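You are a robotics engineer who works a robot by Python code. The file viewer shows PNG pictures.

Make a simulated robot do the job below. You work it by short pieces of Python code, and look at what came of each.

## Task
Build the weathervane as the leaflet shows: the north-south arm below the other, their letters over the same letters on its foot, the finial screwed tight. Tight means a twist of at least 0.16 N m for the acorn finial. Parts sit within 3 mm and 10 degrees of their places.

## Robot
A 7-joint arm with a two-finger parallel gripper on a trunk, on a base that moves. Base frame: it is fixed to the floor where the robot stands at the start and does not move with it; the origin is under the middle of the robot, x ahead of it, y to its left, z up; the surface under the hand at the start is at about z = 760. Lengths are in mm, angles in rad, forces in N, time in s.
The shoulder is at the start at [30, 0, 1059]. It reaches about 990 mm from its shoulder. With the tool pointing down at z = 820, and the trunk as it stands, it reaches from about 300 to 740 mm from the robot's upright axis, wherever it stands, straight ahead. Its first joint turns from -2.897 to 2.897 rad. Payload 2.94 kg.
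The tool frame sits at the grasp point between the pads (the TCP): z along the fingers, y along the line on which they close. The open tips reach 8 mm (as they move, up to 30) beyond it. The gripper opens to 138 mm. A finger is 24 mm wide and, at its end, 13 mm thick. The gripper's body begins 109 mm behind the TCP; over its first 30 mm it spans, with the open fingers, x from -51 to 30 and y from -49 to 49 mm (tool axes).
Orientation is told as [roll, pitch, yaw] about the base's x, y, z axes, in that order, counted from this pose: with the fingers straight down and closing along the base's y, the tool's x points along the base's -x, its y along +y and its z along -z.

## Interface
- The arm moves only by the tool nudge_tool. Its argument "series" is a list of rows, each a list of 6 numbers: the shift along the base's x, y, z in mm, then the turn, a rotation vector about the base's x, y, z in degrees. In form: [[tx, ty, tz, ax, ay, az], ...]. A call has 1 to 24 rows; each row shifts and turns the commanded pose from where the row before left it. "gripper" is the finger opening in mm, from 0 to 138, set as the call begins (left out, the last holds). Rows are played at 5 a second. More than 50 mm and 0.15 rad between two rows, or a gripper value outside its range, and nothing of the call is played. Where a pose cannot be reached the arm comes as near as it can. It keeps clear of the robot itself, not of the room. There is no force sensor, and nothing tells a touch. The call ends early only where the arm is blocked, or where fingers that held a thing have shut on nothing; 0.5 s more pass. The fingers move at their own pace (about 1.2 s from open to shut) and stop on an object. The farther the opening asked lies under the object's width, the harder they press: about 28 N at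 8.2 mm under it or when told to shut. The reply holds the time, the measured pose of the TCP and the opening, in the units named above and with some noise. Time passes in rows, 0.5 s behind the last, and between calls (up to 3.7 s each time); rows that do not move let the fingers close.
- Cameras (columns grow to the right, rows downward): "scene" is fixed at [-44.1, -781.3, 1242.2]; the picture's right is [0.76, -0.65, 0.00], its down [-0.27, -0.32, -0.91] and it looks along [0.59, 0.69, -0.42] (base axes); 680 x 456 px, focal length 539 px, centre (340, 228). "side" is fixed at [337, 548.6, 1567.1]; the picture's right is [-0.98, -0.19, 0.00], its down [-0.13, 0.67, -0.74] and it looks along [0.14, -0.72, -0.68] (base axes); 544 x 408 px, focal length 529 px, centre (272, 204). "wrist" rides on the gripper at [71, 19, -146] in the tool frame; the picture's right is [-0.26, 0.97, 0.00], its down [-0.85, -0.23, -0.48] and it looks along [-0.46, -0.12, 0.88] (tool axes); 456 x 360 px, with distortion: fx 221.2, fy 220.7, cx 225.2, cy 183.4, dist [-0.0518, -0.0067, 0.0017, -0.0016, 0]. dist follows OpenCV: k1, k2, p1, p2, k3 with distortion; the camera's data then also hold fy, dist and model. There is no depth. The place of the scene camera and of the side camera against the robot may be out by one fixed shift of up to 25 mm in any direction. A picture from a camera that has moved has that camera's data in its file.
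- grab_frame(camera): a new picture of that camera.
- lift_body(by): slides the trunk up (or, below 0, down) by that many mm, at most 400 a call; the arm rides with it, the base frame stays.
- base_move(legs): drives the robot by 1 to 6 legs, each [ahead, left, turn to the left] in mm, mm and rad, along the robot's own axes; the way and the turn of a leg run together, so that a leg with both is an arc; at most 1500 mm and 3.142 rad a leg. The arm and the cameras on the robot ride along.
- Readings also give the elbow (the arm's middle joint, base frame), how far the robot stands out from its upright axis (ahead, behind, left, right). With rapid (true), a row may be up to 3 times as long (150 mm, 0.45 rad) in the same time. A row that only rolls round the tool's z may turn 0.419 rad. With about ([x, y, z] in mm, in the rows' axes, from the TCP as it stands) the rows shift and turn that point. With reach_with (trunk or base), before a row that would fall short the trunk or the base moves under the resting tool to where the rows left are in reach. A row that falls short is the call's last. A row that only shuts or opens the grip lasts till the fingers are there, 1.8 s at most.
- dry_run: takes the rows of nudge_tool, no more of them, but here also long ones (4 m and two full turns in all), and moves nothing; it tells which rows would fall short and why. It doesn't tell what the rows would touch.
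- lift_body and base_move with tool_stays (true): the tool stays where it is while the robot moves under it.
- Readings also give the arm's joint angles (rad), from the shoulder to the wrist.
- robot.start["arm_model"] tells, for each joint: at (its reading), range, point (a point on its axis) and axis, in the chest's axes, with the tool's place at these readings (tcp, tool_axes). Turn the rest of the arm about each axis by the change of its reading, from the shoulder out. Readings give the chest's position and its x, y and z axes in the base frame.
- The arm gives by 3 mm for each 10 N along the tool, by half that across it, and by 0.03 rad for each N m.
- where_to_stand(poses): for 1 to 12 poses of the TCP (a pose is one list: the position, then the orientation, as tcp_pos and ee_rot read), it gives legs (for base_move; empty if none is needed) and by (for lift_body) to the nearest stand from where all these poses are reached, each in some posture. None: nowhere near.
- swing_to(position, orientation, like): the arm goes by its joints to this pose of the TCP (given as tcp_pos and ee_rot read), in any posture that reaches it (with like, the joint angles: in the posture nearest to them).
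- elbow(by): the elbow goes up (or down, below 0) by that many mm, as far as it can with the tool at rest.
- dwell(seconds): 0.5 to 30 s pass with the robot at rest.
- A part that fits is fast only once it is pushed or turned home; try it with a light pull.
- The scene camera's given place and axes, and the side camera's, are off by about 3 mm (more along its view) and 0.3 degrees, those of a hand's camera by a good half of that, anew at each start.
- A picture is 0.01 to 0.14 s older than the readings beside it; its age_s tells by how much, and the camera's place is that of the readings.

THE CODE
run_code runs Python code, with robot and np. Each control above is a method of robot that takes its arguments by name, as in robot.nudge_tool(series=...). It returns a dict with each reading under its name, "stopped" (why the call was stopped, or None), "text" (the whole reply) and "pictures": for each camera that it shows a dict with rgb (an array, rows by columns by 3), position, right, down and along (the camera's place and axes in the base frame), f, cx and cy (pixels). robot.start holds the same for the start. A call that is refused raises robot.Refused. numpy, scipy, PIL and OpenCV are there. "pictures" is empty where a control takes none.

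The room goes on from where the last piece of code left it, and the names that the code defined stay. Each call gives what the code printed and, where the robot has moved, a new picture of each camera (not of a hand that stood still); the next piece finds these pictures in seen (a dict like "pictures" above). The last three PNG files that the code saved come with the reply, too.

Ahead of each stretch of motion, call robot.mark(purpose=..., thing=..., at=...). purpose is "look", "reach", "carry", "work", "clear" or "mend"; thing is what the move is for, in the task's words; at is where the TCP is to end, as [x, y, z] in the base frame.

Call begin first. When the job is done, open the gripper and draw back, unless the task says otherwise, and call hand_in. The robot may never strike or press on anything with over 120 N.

Request:
begin()

```text
The code runs in /workdir/runs/start0.
time: 0.0
tcp_pos: [187.2, -283.5, 1012.2]
ee_rot: [0.001, 0.001, 0.0]
width: 138.0
joint angles: [0.152, -0.148, -0.843, 2.159, -0.126, 1.086, -0.93]
elbow: [-4.7, -21.7, 1416.2]
trunk travel left (down, up): [-279.0, 175.0]
robot x, y, heading: [1.5, 1.9, 0.0]
stands out: [283.0, 283.0, 283.0, 377.0]
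chest position: [-0.3, 0.1, 1058.6]
chest axes: [[1.0, 0.0, 0.0], [0.0, 1.0, 0.0], [0.0, 0.0, 1.0]]
at 0 s; pictures: scene, wrist, side
```

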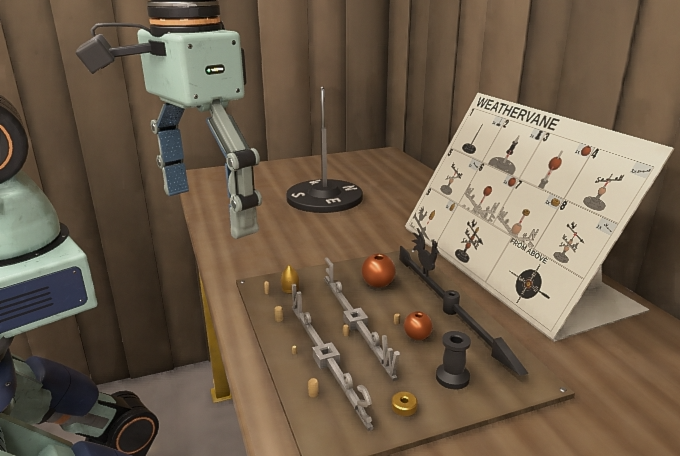

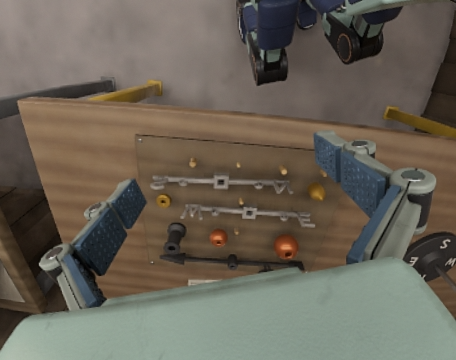

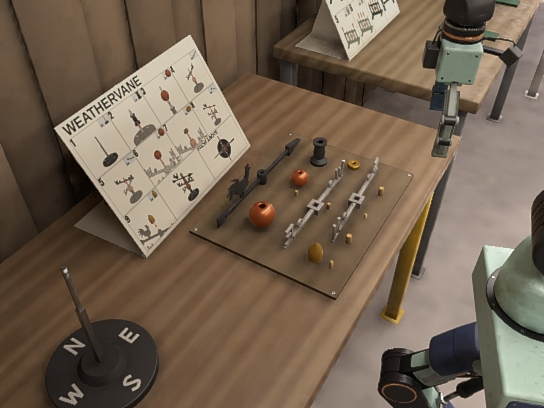

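```python
import numpy as np, cv2
from PIL import Image
print(robot.start.keys())
print(robot.start['text'])
for k,v in robot.start['pictures'].items():
    print(k,{a:b for a,b in v.items() if a!='rgb'}, v['rgb'].shape)
print(robot.start['arm_model'])
def crop(im,box,s,name):
    x0,y0,x1,y1=box
    c=Image.fromarray(im[y0:y1,x0:x1]).resize(((x1-x0)*s,(y1-y0)*s),Image.LANCZOS)
    c.save(name)
P=robot.start['pictures']
crop(P['scene']['rgb'],(400,80,680,350),4,'a.png')
crop(P['side']['rgb'],(45,25,265,265),5,'b.png')
```

```text
dict_keys(['stopped', 'text', 'time', 'tcp_pos', 'ee_rot', 'width', 'joint angles', 'elbow', 'trunk travel left (down, up)', 'robot x, y, heading', 'stands out', 'chest position', 'chest axes', 'pictures', 'arm_model'])
time: 0.0
tcp_pos: [187.2, -283.5, 1012.2]
ee_rot: [0.001, 0.001, 0.0]
width: 138.0
joint angles: [0.152, -0.148, -0.843, 2.159, -0.126, 1.086, -0.93]
elbow: [-4.7, -21.7, 1416.2]
trunk travel left (down, up): [-279.0, 175.0]
robot x, y, heading: [1.5, 1.9, 0.0]
stands out: [283.0, 283.0, 283.0, 377.0]
chest position: [-0.3, 0.1, 1058.6]
chest axes: [[1.0, 0.0, 0.0], [0.0, 1.0, 0.0], [0.0, 0.0, 1.0]]
scene {'position': array([ -44.1, -781.3, 1242.2]), 'right': array([ 0.7613, -0.6484,  0.    ]), 'down': array([-0.2716, -0.3189, -0.908 ]), 'along': array([ 0.5887,  0.6913, -0.4189]), 'f': 538.7, 'cx': 340.0, 'cy': 228.0, 'age_s': 0.021} (456, 680, 3)
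wrist {'position': array([ 115.4, -264.8, 1159.3]), 'right': array([ 0.2631,  0.9648, -0.0012]), 'down': array([ 0.8492, -0.2309,  0.4749]), 'along': array([ 0.458 , -0.1259, -0.88  ]), 'f': 221.2, 'cx': 225.2, 'cy': 183.4, 'fy': 220.7, 'dist': array([-0.0518, -0.0067,  0.0017, -0.0016,  0.    ]), 'model': 'radial', 'age_s': 0.041} (360, 456, 3)
side {'position': array([ 337. ,  548.6, 1567.1]), 'right': array([-0.9819, -0.1896,  0.    ]), 'down': array([-0.1285,  0.6654, -0.7353]), 'along': array([ 0.1394, -0.722 , -0.6777]), 'f': 529.3, 'cx': 272.0, 'cy': 204.0, 'age_s': 0.046} (408, 544, 3)
{'at': [0.15115, -0.14888, -0.84282, 2.1588, -0.12566, 1.08559, -0.92956], 'range': [[-2.86234, 2.86234], [-1.46608, 2.05949], [-2.56563, 2.56563], [0.03491, 2.56563], [-2.86234, 2.86234], [-2.00713, 2.00713], [-3.00197, 3.00197]], 'point': [[30.0, 0.0, -140.0], [30.0, 0.0, 0.0], [14.2, 2.4, 106.8], [-4.4, -20.6, 359.4], [60.9, -115.2, 337.2], [186.9, -283.9, 226.2], [186.8, -283.9, 156.2]], 'axis': [[0.0, 0.0, -1.0], [0.1505, 0.9886, 0.0], [-0.1466, 0.0223, 0.9889], [0.83, 0.5467, 0.1107], [0.5291, -0.7089, -0.4664], [0.8013, 0.5982, -0.0001], [-0.0001, 0.0, -1.0]], 'slides': [False, False, False, False, False, False, False], 'tcp': [186.8, -283.9, -45.8], 'tool_axes': [[-1.0, 0.0, 0.0001], [0.0, 1.0, 0.0], [-0.0001, 0.0, -1.0]]}
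at 0 s; pictures: a.png, b.png
```

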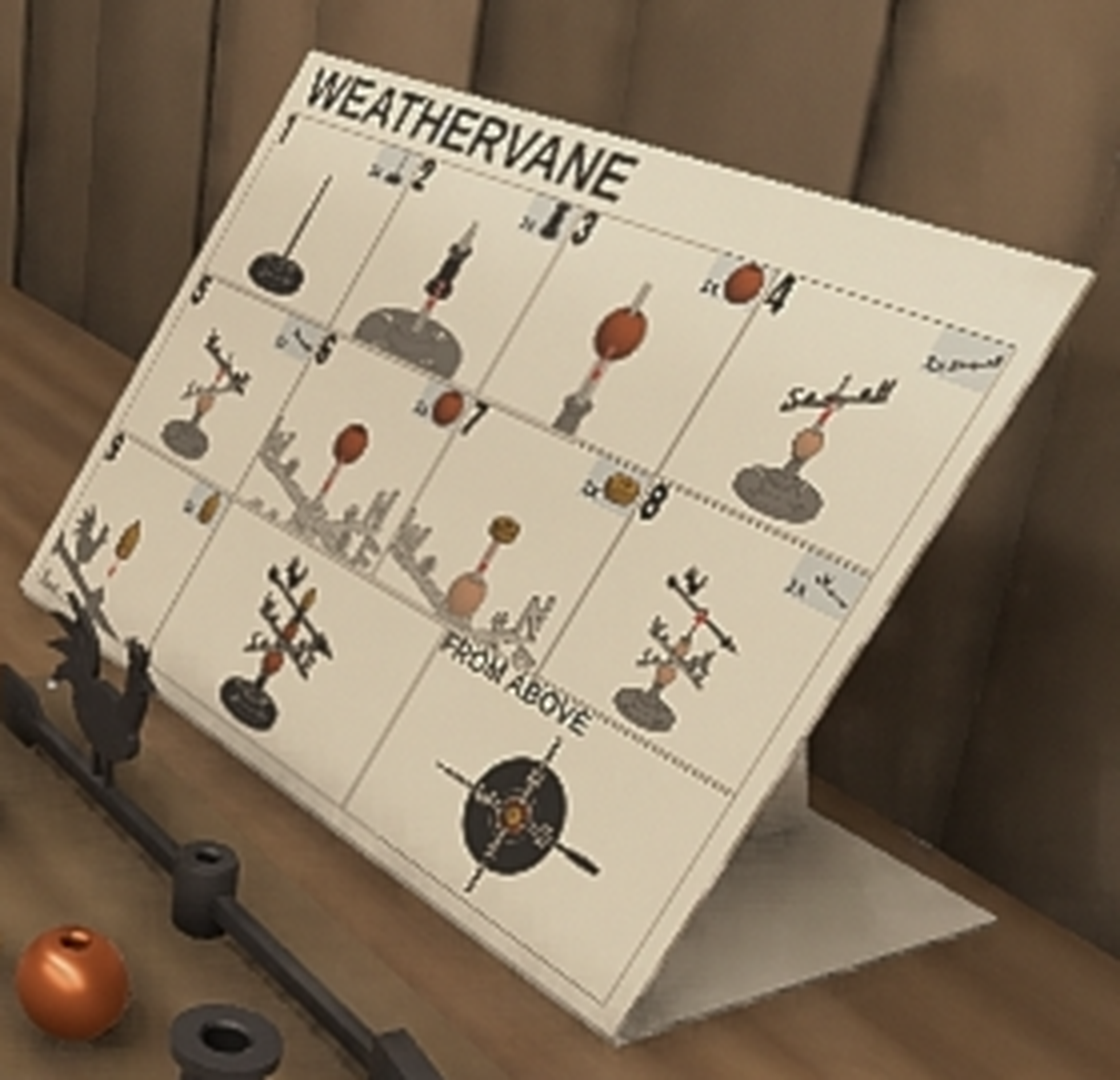

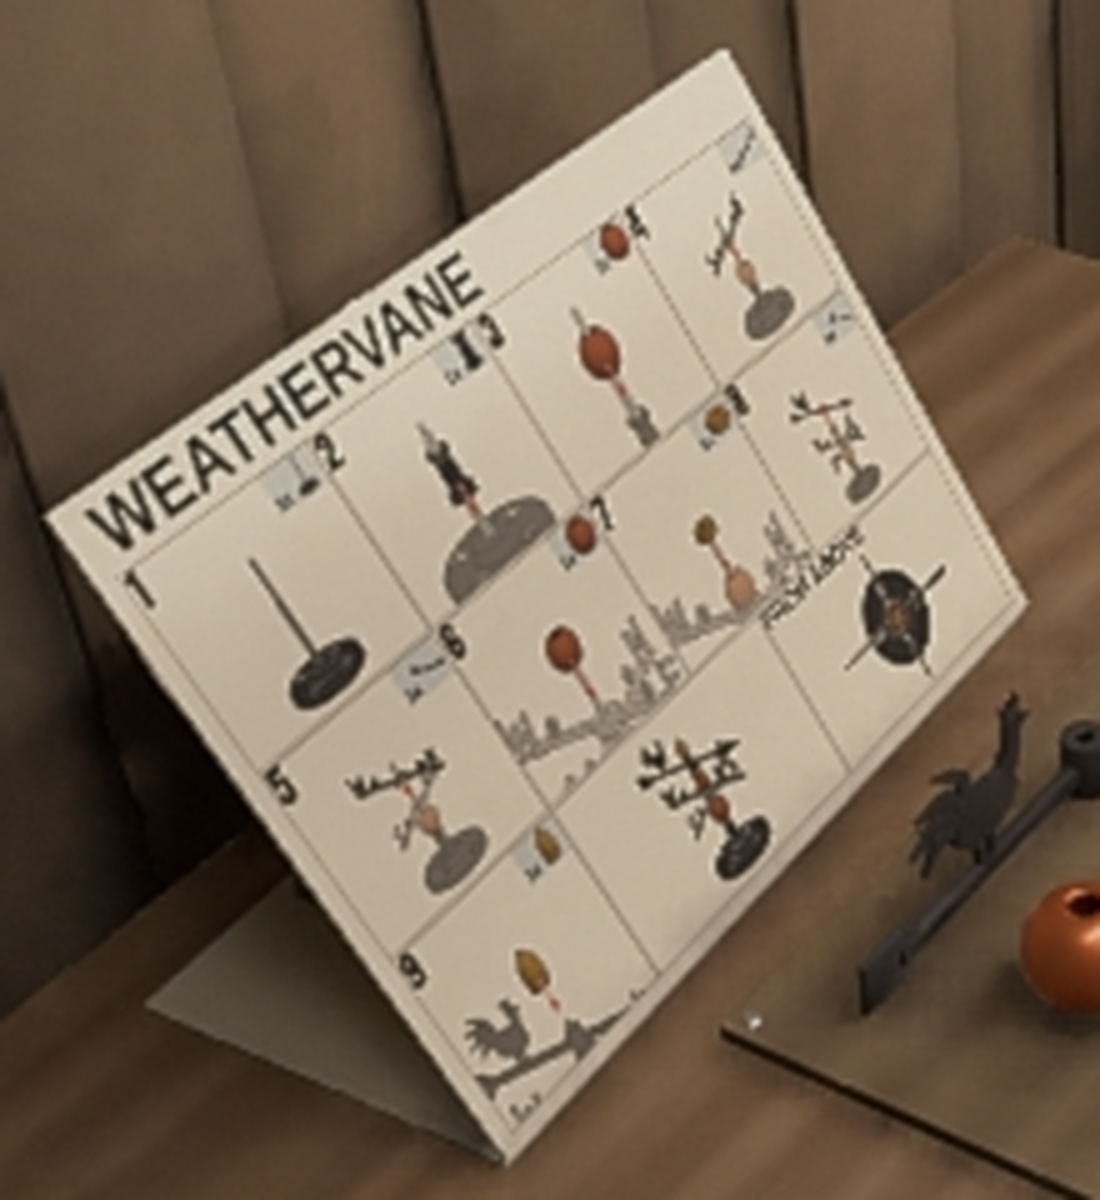

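```python
def grab(cam,n=1):
    fs=[robot.grab_frame(camera=cam) for i in range(n)]
    p=dict(fs[-1]['pictures'][cam])
    p['rgb']=np.mean([f['pictures'][cam]['rgb'].astype(float) for f in fs],0).round().astype(np.uint8)
    for k in ['position','right','down','along']:
        p[k]=np.mean([f['pictures'][cam][k] for f in fs],0)
    return p
r=robot.grab_frame(camera='scene'); print(r['text'])
S0=grab('scene',10); D0=grab('side',10); W0=grab('wrist',10)
crop(S0['rgb'],(230,195,590,456),4,'a.png')
crop(D0['rgb'],(185,120,420,305),6,'b.png')
crop(W0['rgb'],(125,120,355,290),6,'c.png')
print(robot.grab_frame(camera='scene')['text'])
```

```text
taken
taken
at 0 s; pictures: a.png, b.png, c.png
```

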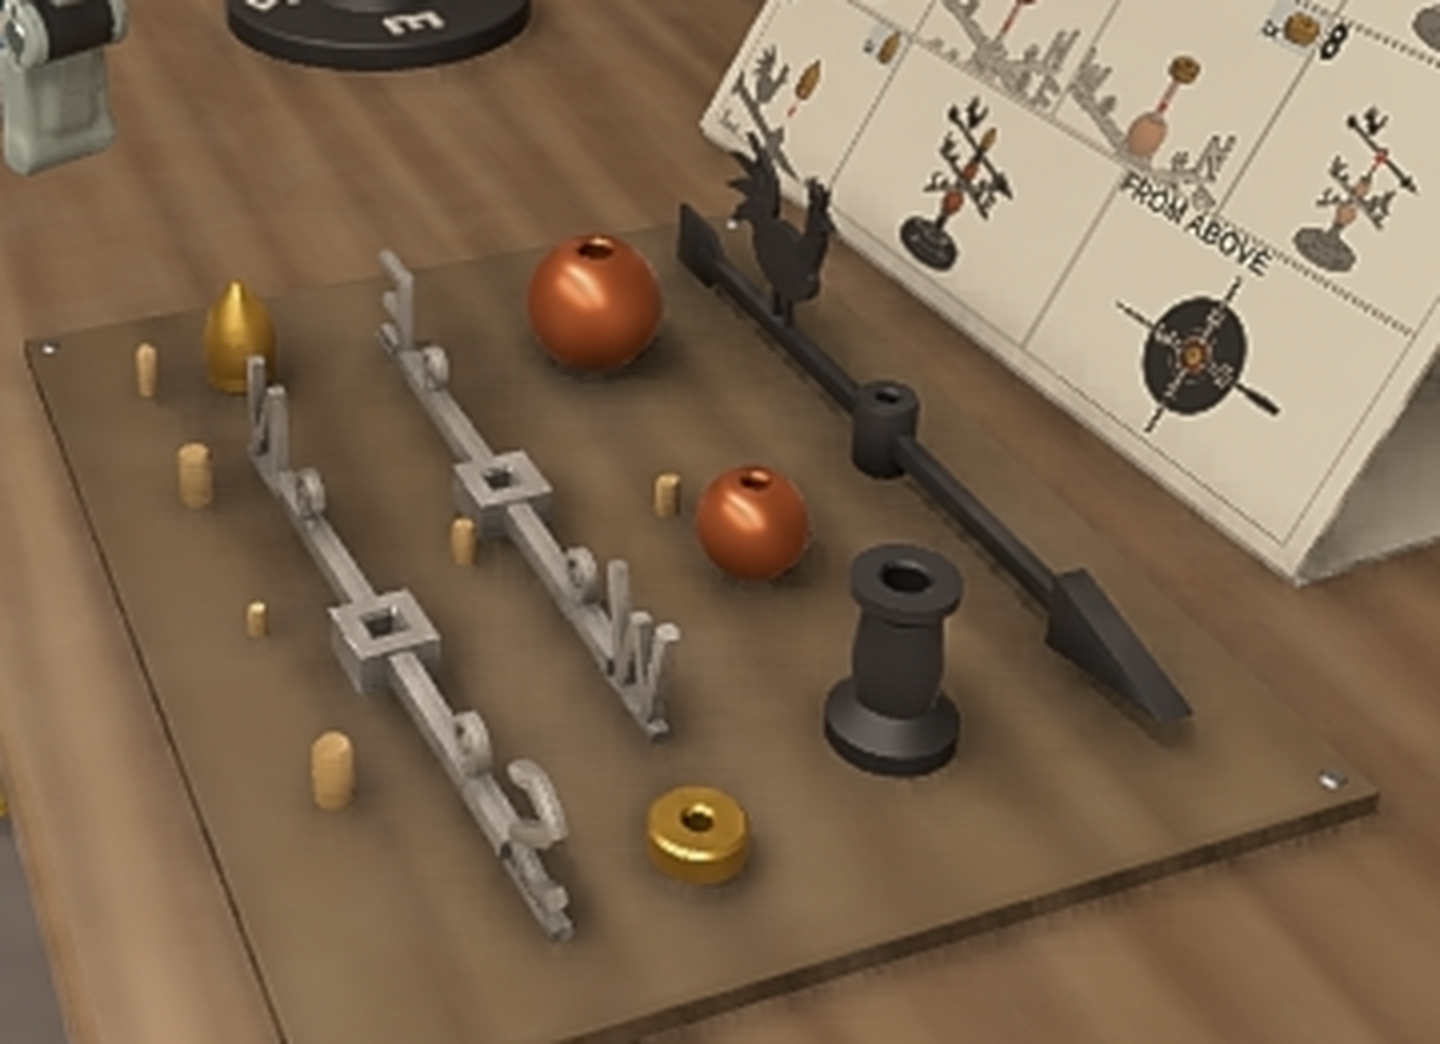

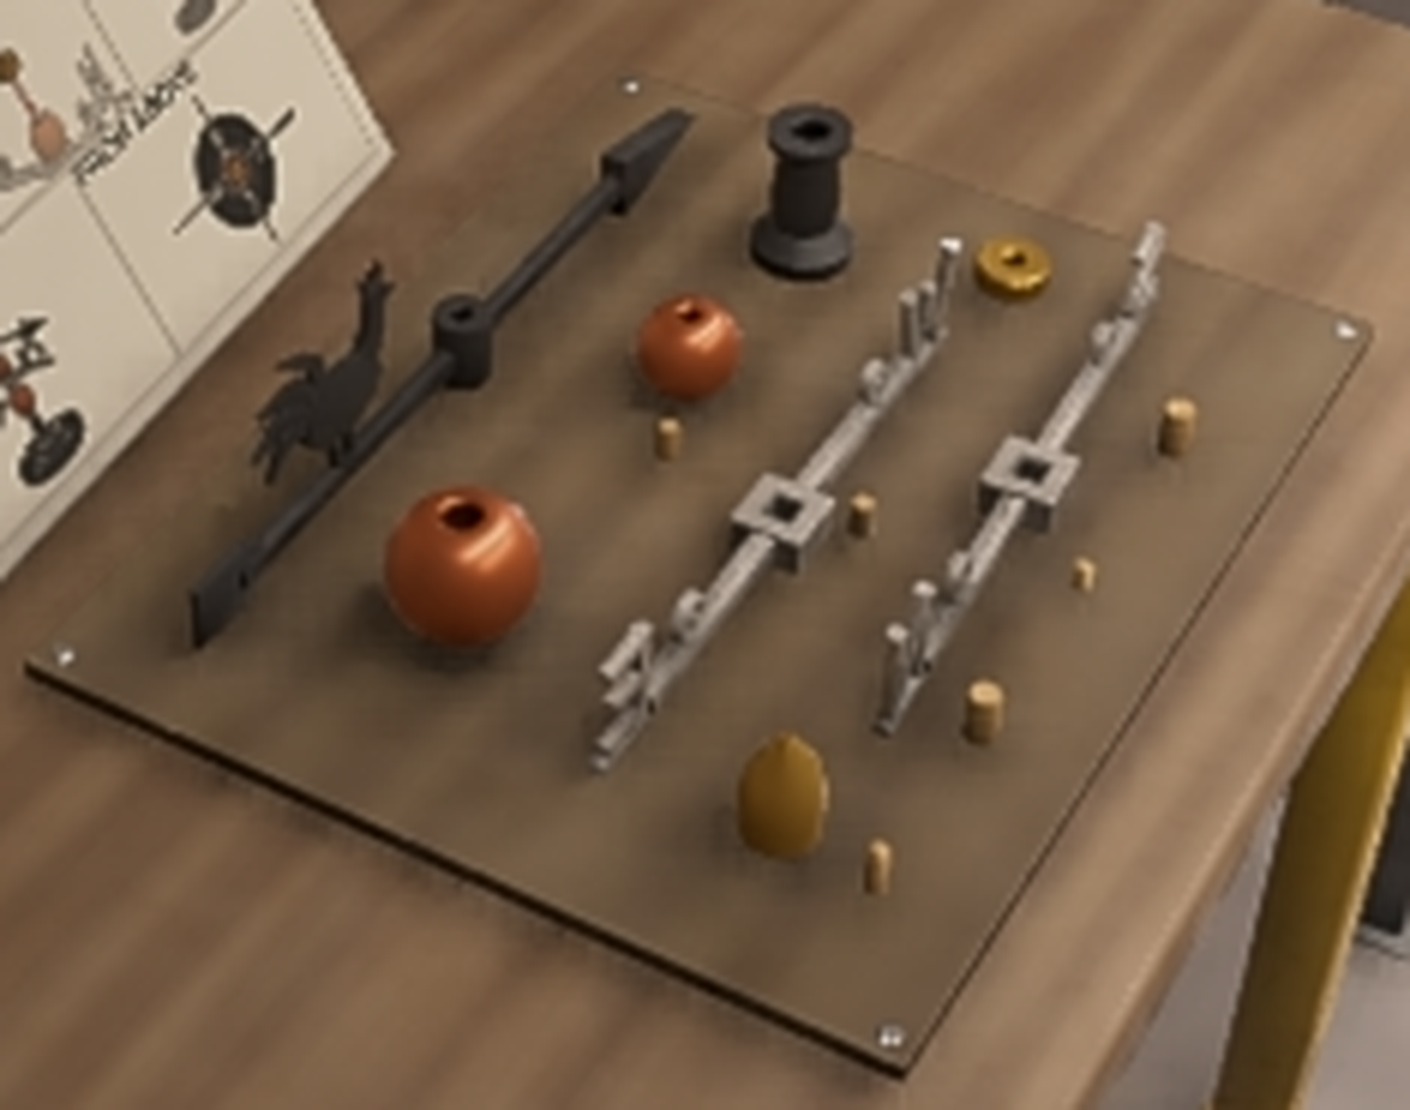

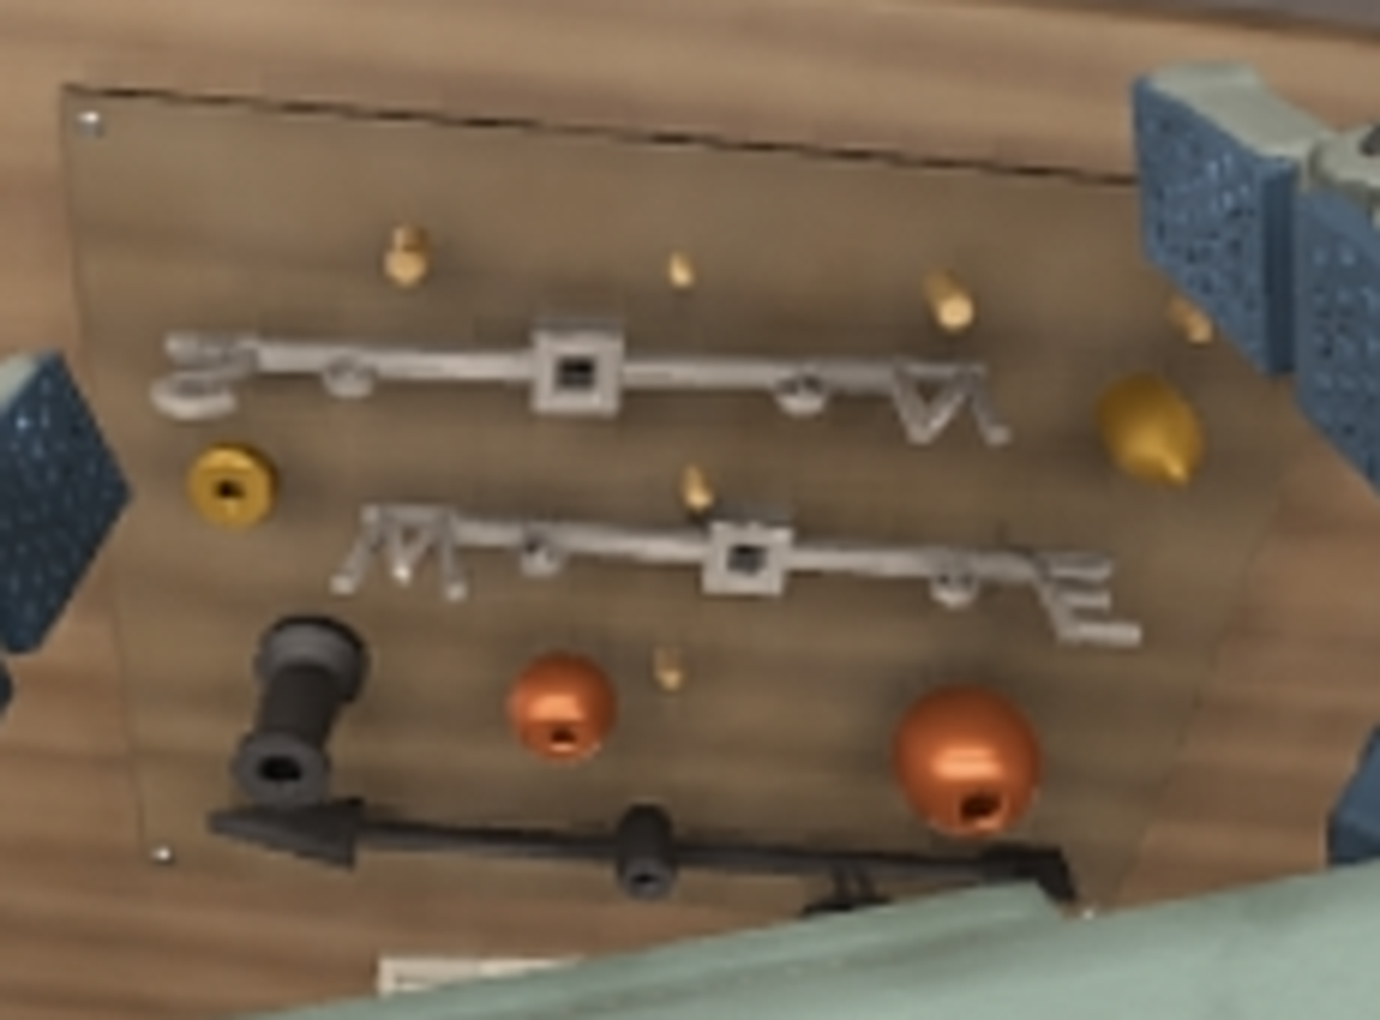

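```python
crop(S0['rgb'],(275,75,375,220),8,'a.png')
crop(D0['rgb'],(35,255,170,408),8,'b.png')
# rectify leaflet
src=np.float32([[400+310/4,80+50/4],[400+1097/4,80+270/4],[400+618/4,80+1043/4],[400+20/4,80+588/4]])
dst=np.float32([[0,0],[1600,0],[1600,1130],[0,1130]])
H=cv2.getPerspectiveTransform(src-0.5,dst)
Image.fromarray(cv2.warpPerspective(S0['rgb'],H,(1600,1130),flags=cv2.INTER_CUBIC)).save('c.png')
```

```text
at 0 s; pictures: a.png, b.png, c.png
```

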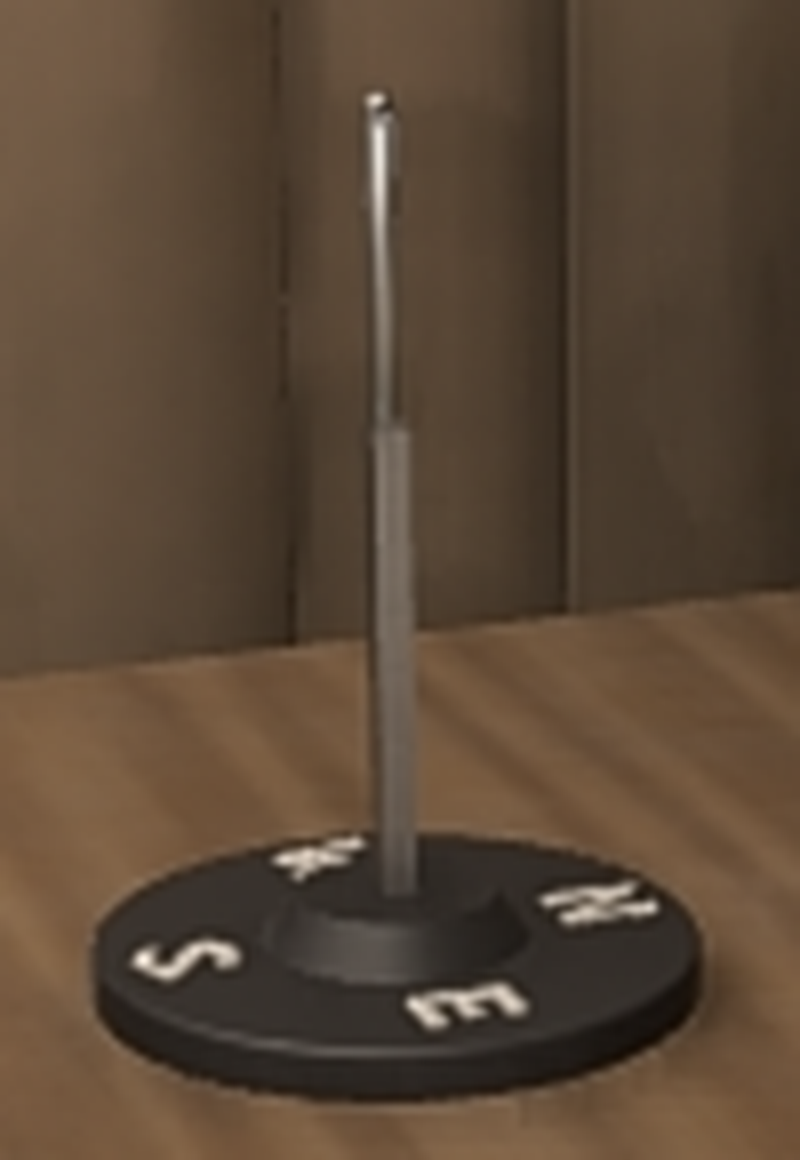

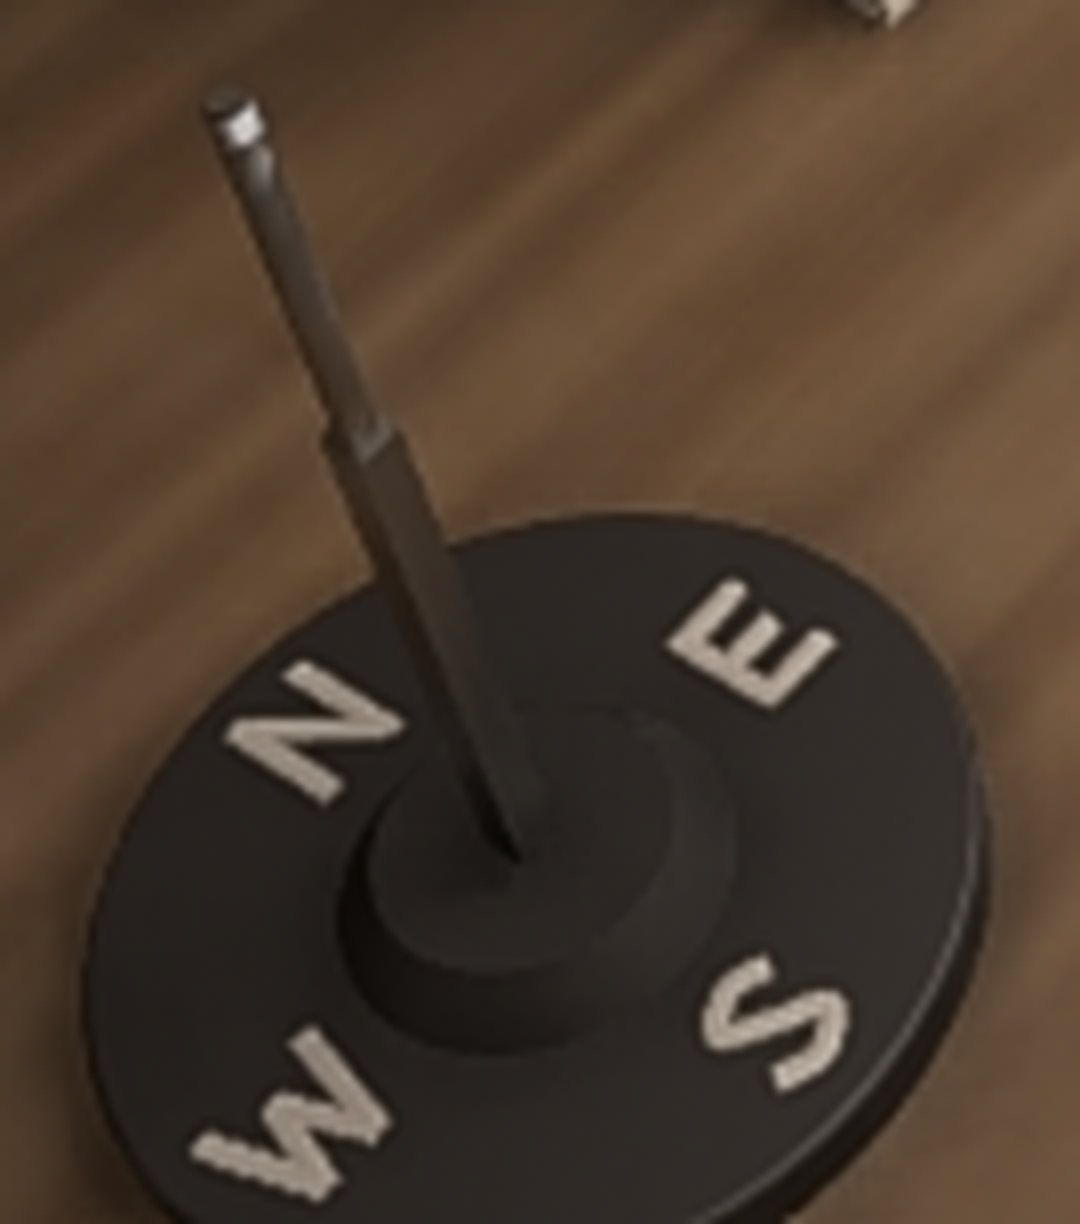

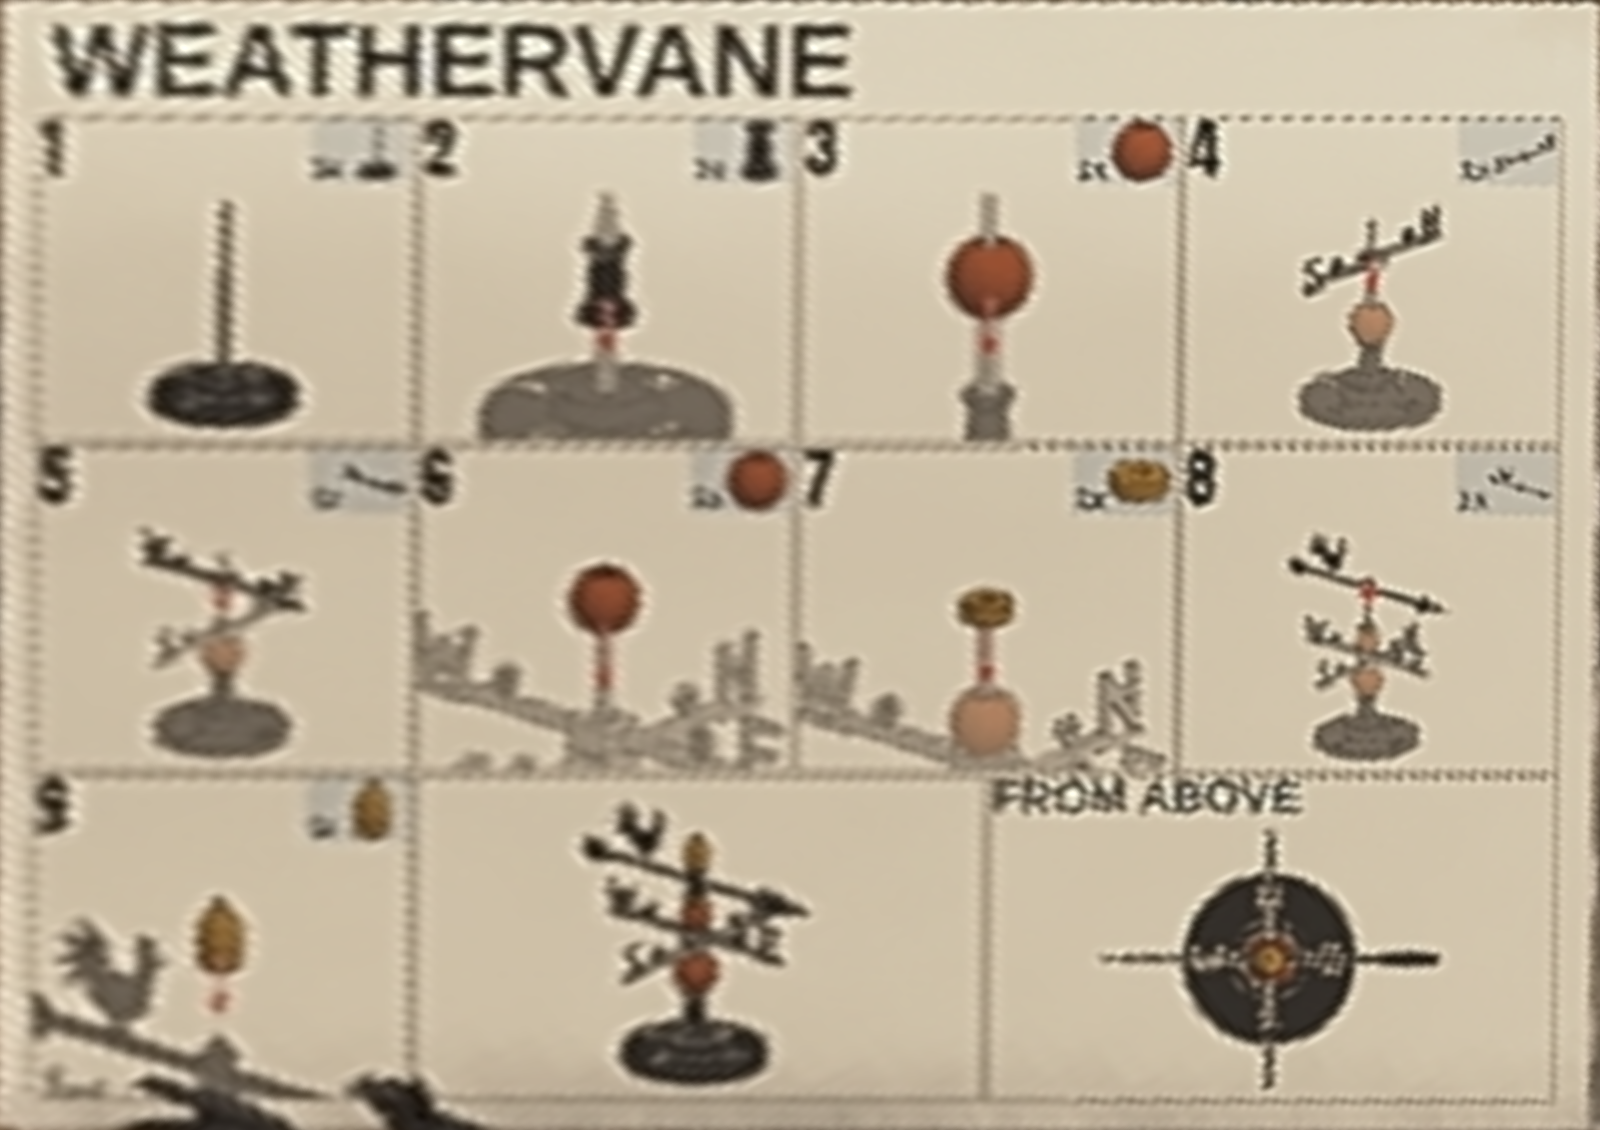

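```python
from scipy.spatial.transform import Rotation as Rot
from scipy.optimize import least_squares
np.set_printoptions(precision=2,suppress=True,linewidth=160)
def camR(p):
    M=np.array([p['right'],p['down'],p['along']]); u,s,vt=np.linalg.svd(M); return u@vt
def mk(p,dt=np.zeros(3),dr=np.zeros(3),shift=np.zeros(3)):
    R=camR(p)
    return dict(c=np.array(p['position'])+R.T@dt+shift,R=Rot.from_rotvec(dr).as_matrix()@R,f=p['f'],fy=p.get('fy',p['f']),cx=p['cx'],cy=p['cy'],dist=p.get('dist',None))
def proj(C,X):
    X=np.asarray(X,float); q=(X-C['c'])@C['R'].T
    x=q[...,0]/q[...,2]; y=q[...,1]/q[...,2]
    if C['dist'] is not None:
        k1,k2,p1,p2,k3=C['dist']; r2=x*x+y*y; g=1+k1*r2+k2*r2*r2
        x,y=x*g+2*p1*x*y+p2*(r2+2*x*x), y*g+p1*(r2+2*y*y)+2*p2*x*y
    return np.stack([C['f']*x+C['cx'],C['fy']*y+C['cy']],-1)
def ray(C,uv):
    x=(uv[0]-C['cx'])/C['f']; y=(uv[1]-C['cy'])/C['fy']
    if C['dist'] is not None:
        k1,k2,p1,p2,k3=C['dist']; x0,y0=x,y
        for i in range(30):
            r2=x*x+y*y; g=1+k1*r2+k2*r2*r2
            x,y=(x0-2*p1*x*y-p2*(r2+2*x*x))/g,(y0-p1*(r2+2*y*y)-2*p2*x*y)/g
    d=C['R'].T@np.array([x,y,1]); return d/np.linalg.norm(d)
def atz(C,uv,z):
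    d=ray(C,uv); return C['c']+d*(z-C['c'][2])/d[2]
def tri(obs):
    A=np.zeros((3,3));b=np.zeros(3)
    for C,uv in obs:
        d=ray(C,uv);M=np.eye(3)-np.outer(d,d);A+=M;b+=M@C['c']
    return np.linalg.solve(A,b)
s_=lambda x,y:(230+x/4,195+y/4); d_=lambda x,y:(185+x/6,120+y/6); w_=lambda x,y:(125+x/6,120+y/6)
s2=lambda x,y:(275+x/8,75+y/8); d2=lambda x,y:(35+x/8,255+y/8)
OBS={
'A':{'S':s_(49,348),'D':d_(890,1036)},
'B':{'S':s_(733,224),'D':d_(64,655),'W0':w_(1088,914)},
'C':{'S':s_(1330,779),'D':d_(631,86),'W0':w_(161,855)},
'Dd':{'D':d_(1346,329),'W0':w_(89,122)},
'big':{'S':s_(595,303),'D':d_(463,566),'W0':w_(967,760)},
'small':{'S':s_(753,523),'D':d_(690,347),'W0':w_(562,706)},
'sleeve':{'S':s_(906,577),'D':d_(810,130),'W0':w_(281,768)},
'collar':{'S':s_(698,819),'D':d_(1014,260),'W0':w_(229,489)},
'NS':{'S':s_(384,622),'D':d_(1030,468),'W0':w_(575,373)},
'EW':{'S':s_(502,478),'D':d_(784,508),'W0':w_(746,558)},
'arrow':{'S':s_(887,396),'D':d_(461,313),'W0':w_(645,877)},
'fin':{'S':s_(237,281),'D':d_(787,736),'W0':w_(1182,480)},
'rod':{'S':s2(379,97),'D':d2(230,103)},
'sq':{'S':s2(388,428),'D':d2(362,432)},
'lN':{'S':s2(600,905),'D':d2(316,732)},
'lE':{'S':s2(468,1006),'D':d2(752,643)},
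'lS':{'S':s2(187,963),'D':d2(776,1023)},
'lW':{'S':s2(320,858),'D':d2(300,1125)},
}
VIEWS={'S':S0,'D':D0,'W0':W0}
def cams(x):
    out={'S':mk(S0,x[3:6],x[6:9],x[0:3]),'D':mk(D0,x[9:12],x[12:15],x[0:3])}
    for k in VIEWS:
        if k[0]=='W': out[k]=mk(VIEWS[k],x[15:18],x[18:21])
    return out
sig=np.r_[[14]*3,[2.5,2.5,5],[.004]*3,[2.5,2.5,5],[.004]*3,[1.5,1.5,2.5],[.0025]*3]
def BA(extra=None,verbose=True):
    names=list(OBS); C=cams(np.zeros(21))
    X0=np.array([tri([(C[k],v) for k,v in OBS[n].items()]) for n in names])
    def f(p):
        C=cams(p[:21]); X=p[21:].reshape(-1,3); r=[p[:21]/sig]
        for n,x in zip(names,X):
            for k,v in OBS[n].items(): r.append((proj(C[k],x)-v)/0.35)
        if extra: r.append(extra(C,dict(zip(names,X))))
        return np.concatenate(r)
    s=least_squares(f,np.r_[np.zeros(21),X0.ravel()],x_scale=np.r_[sig,np.ones(X0.size)],loss='soft_l1',f_scale=2)
    cov=np.linalg.inv(s.jac.T@s.jac); sd=np.sqrt(np.diag(cov))
    C=cams(s.x[:21]); X=dict(zip(names,s.x[21:].reshape(-1,3)))
    if verbose:
        print('cost',s.cost,'shift',s.x[:3],sd[:3]); print(s.x[:21]/sig)
        for i,n in enumerate(names): print(n,X[n],sd[21+3*i:24+3*i],{k:np.round(proj(C[k],X[n])-v,1).tolist() for k,v in OBS[n].items()})
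    return s.x[:21],C,X
cal,C,X=BA()
crop(S0['rgb'],(130,20,280,250),5,'a.png')
crop(D0['rgb'],(410,10,530,170),7,'b.png')
crop(W0['rgb'],(0,0,456,360),3,'c.png')
```

```text
cost 10.186123246859403 shift [ -8.68   2.77 -12.18] [3.55 3.73 4.16]
[-0.62  0.2  -0.87 -0.27  0.54  0.46  0.    0.22 -0.74 -0.08 -0.42 -0.36 -0.23 -0.66 -0.61 -0.    0.1  -0.07  0.38  0.26  1.32]
A [330.2  -73.02 766.85] [2.34 2.17 3.2 ] {'S': [0.1, -0.0], 'D': [0.1, 0.0]}
B [ 630.45 -184.46  767.99] [3.14 2.16 3.21] {'S': [0.1, -0.1], 'D': [0.0, -0.0], 'W0': [0.0, -0.1]}
C [ 491.24 -559.07  768.59] [2.81 2.51 3.25] {'S': [-0.0, 0.1], 'D': [0.0, -0.2], 'W0': [0.2, -0.0]}
Dd [ 191.28 -448.45  769.18] [2.1  2.53 4.02] {'D': [-0.1, -0.1], 'W0': [0.0, -0.2]}
big [ 497.29 -228.01  793.46] [2.68 2.03 3.09] {'S': [-0.1, -0.2], 'D': [-0.1, 0.1], 'W0': [-0.3, -0.2]}
small [ 438.2  -368.61  786.45] [2.53 2.04 3.11] {'S': [-0.0, -0.1], 'D': [-0.1, 0.1], 'W0': [-0.2, -0.1]}
sleeve [ 405.53 -457.1   828.37] [2.44 2.15 3.  ] {'S': [-0.1, 0.1], 'D': [0.0, 0.2], 'W0': [-0.1, 0.3]}
collar [ 321.22 -453.07  780.43] [2.25 2.11 3.13] {'S': [-0.0, 0.0], 'D': [0.1, -0.0], 'W0': [0.1, 0.1]}
NS [ 306.23 -326.02  784.82] [2.2  1.92 3.12] {'S': [0.1, 0.0], 'D': [0.2, 0.0], 'W0': [0.1, 0.1]}
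EW [ 391.86 -288.53  784.48] [2.39 1.94 3.11] {'S': [-0.0, 0.1], 'D': [0.0, -0.0], 'W0': [0.1, 0.0]}
arrow [ 523.55 -357.89  798.49] [2.79 2.09 3.1 ] {'S': [0.0, 0.2], 'D': [0.2, 0.2], 'W0': [0.2, 0.6]}
fin [ 375.12 -149.01  814.6 ] [2.36 2.   3.04] {'S': [0.1, -0.2], 'D': [-0.1, -0.1], 'W0': [-0.1, -0.4]}
rod [ 687.    150.15 1016.61] [3.39 2.82 2.99] {'S': [-0.0, 0.0], 'D': [-0.0, -0.0]}
sq [687.62 149.99 925.41] [3.4  2.77 3.13] {'S': [-0.2, 0.2], 'D': [-0.1, -0.1]}
lN [748.12 127.92 775.11] [3.72 2.75 3.51] {'S': [-0.1, 0.1], 'D': [-0.1, -0.1]}
lE [665.78  90.54 775.72] [3.34 2.6  3.4 ] {'S': [-0.1, 0.1], 'D': [-0.1, -0.1]}
lS [628.02 172.25 774.24] [3.24 2.79 3.47] {'S': [-0.1, 0.1], 'D': [-0.1, -0.1]}
lW [709.42 211.69 777.23] [3.62 2.96 3.6 ] {'S': [0.4, -0.3], 'D': [0.2, 0.2]}
at 0 s; pictures: a.png, b.png, c.png
```

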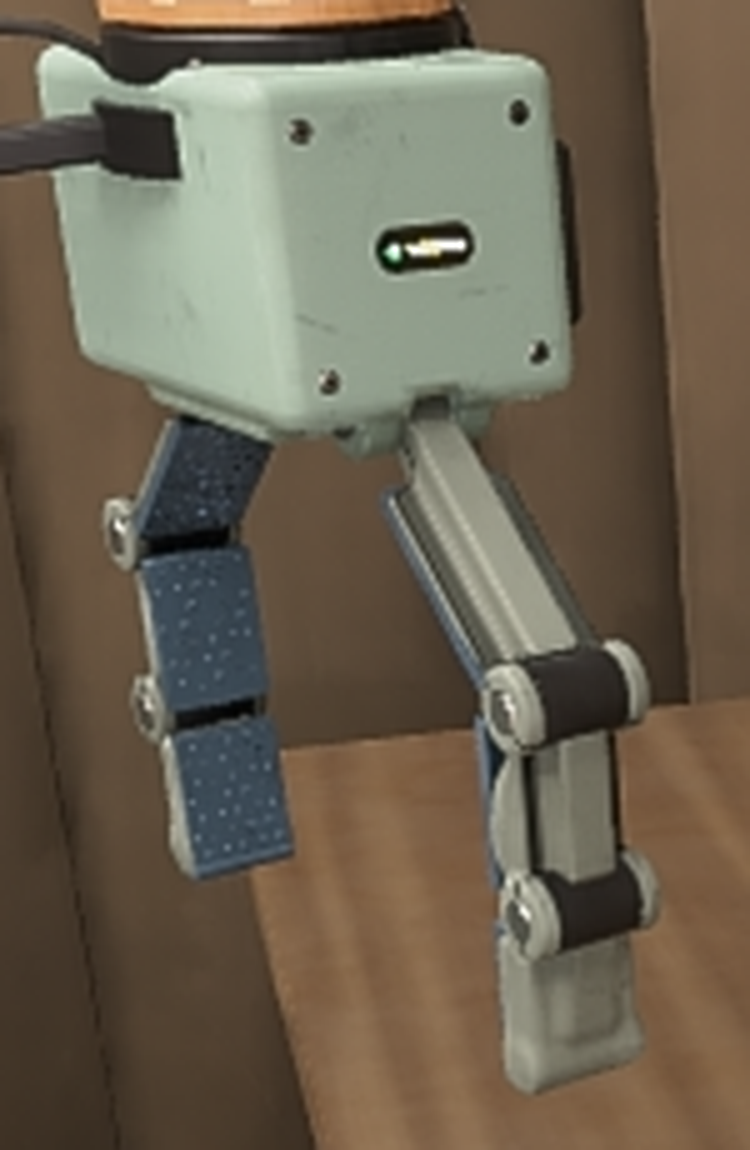

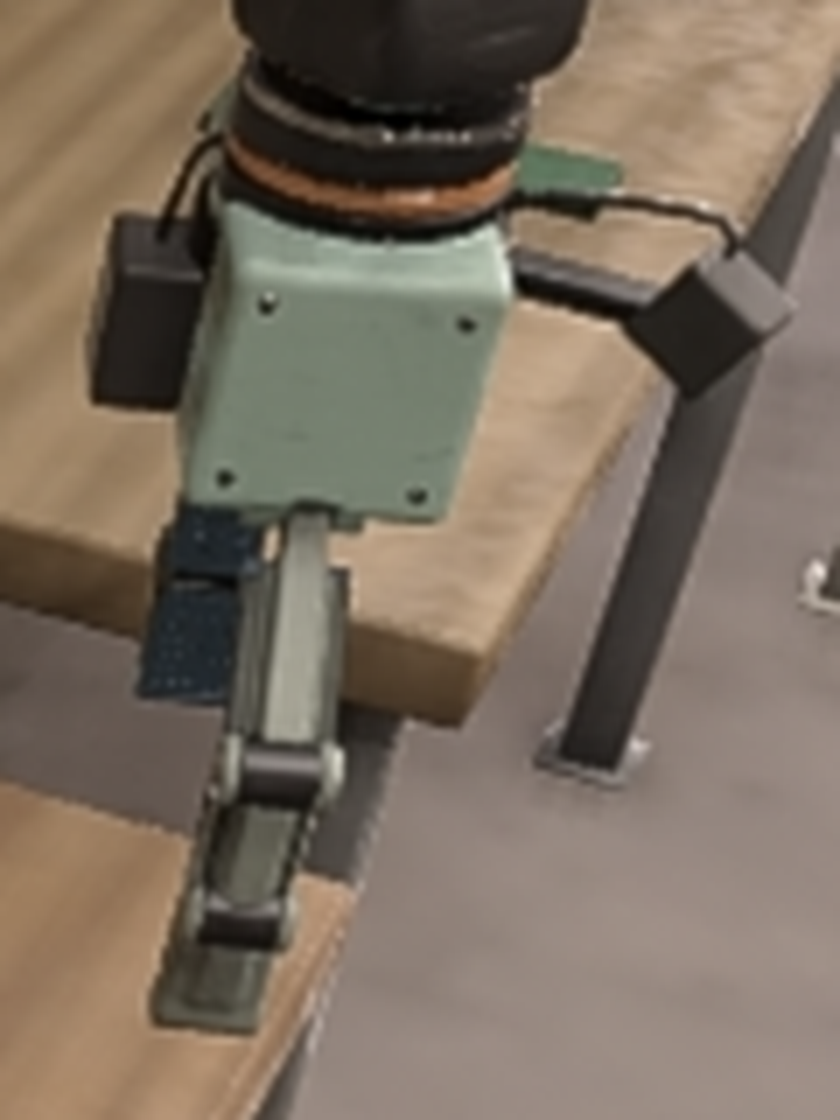

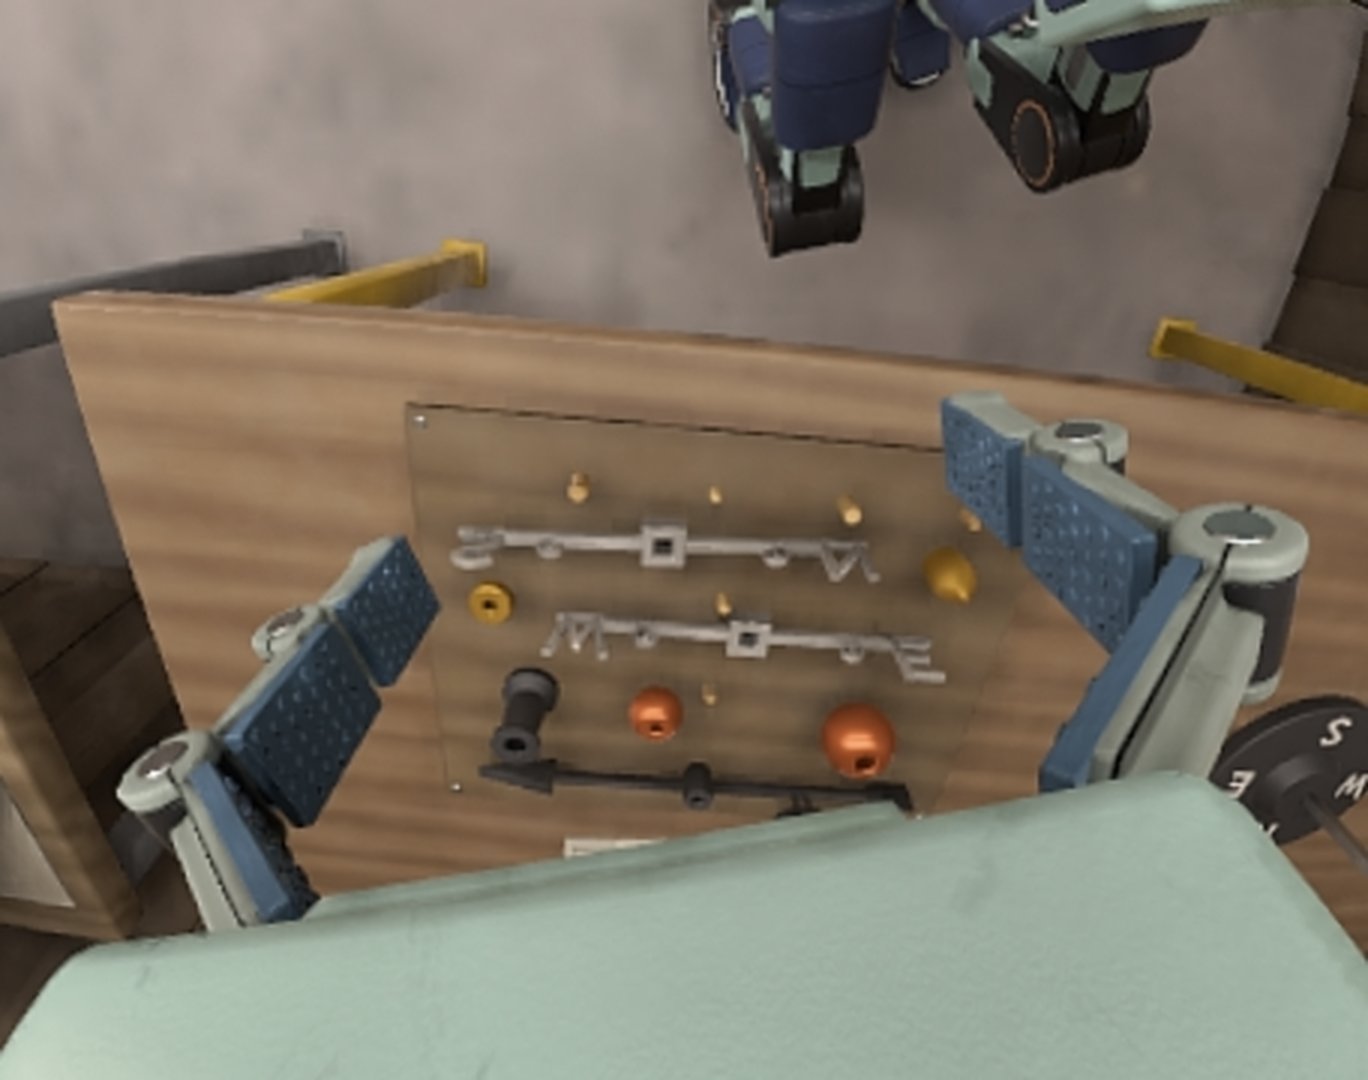

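```python
R0=np.diag([-1.,1,-1])
def rpy2R(r): return Rot.from_euler('xyz',r).as_matrix()@R0
fs=[robot.grab_frame(camera='wrist') for i in range(6)]
print(fs[0].keys())
for f in fs: print(f['pictures']['wrist']['position'],f['pictures']['wrist']['along']*100)
T=np.array(robot.start['tcp_pos']);Rt=rpy2R(robot.start['ee_rot'])
print('cam in tool',Rt.T@(W0['position']-T)); print(camR(W0)@Rt*100)
for y in (69,-69,82,-82):
    for x in (12,-12):
        p=T+Rt@np.array([x,y,8])
        print(x,y,'S',(proj(C['S'],p)-[130,20])*5,'D',(proj(C['D'],p)-[410,10])*7,'W',proj(C['W0'],p)*3)
print(robot.dry_run(series=[[500,433,50,0,0,0]])['text'])
print(robot.where_to_stand(poses=[[687,150,1075,0,0,0],[687,150,930,0,0,0],[306,-326,800,0,0,0],[523,-358,810,0,0,0],[375,-149,810,0,0,0]])['text'])
# table edge, leaflet
print('table edge',atz(C['D'],(310,408),760),atz(C['D'],(460,140),760))
print('leaflet',[tri([(C['S'],a),(C['D'],b)]) for a,b in [((477.5,92.5),(45+45/5,25+513/5)),((674,147.5),(45+725/5,25+48/5)),((554.5,340.7),(45+1028/5,25+602/5)),((405,227),(45+508/5,25+1165/5))]])
```

```text
dict_keys(['stopped', 'text', 'taken', 'pictures'])
[ 115.4 -264.8 1159.3] [ 45.8  -12.59 -88.  ]
[ 115.4 -264.8 1159.3] [ 45.8  -12.59 -88.  ]
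[ 115.4 -264.8 1159.3] [ 45.8  -12.59 -88.  ]
[ 115.4 -264.8 1159.3] [ 45.8  -12.59 -88.  ]
[ 115.4 -264.8 1159.3] [ 45.8  -12.59 -88.  ]
[ 115.4 -264.8 1159.3] [ 45.8  -12.59 -88.  ]
cam in tool [  71.95   18.85 -147.01]
[[-26.3   96.48   0.19]
 [-84.87 -23.05 -47.6 ]
 [-45.88 -12.68  87.94]]
12 69 S [215.5  875.68] D [ 230.91 1015.55] W [944.02 407.22]
-12 69 S [312.19 851.39] D [ 130.64 1004.57] W [951.37 495.37]
12 -69 S [ 525.38 1072.34] D [206.67 712.23] W [417.52 538.33]
-12 -69 S [ 631.13 1038.53] D [116.39 703.32] W [454.52 611.08]
12 82 S [191.18 860.25] D [ 233.47 1047.6 ] W [997.79 394.24]
-12 82 S [287.05 836.63] D [ 132.14 1036.38] W [1001.86  483.64]
12 -82 S [ 560.53 1094.65] D [204.63 686.73] W [373.97 549.49]
-12 -82 S [ 667.14 1059.65] D [115.19 677.99] W [412.95 620.79]
would fall short: row 1 (row 1: the arm is stretched; short by 16.0 mm and 0.0 rad; the last pose is in reach with the trunk moved by 50.0 mm; with reach_with the robot looks for a place from which the rows are in reach)
legs: [[150.0, 75.0, 0.0]]
by: 0.0
table edge [343.19 153.77 760.  ] [  61.65 -626.52  760.  ]
leaflet [array([ 847.56, -136.79, 1026.42]), array([ 724.66, -538.92, 1026.3 ]), array([ 581.74, -497.89,  764.31]), array([705.13, -93.18, 762.93])]
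at 0 s; pictures: scene, wrist, side
```

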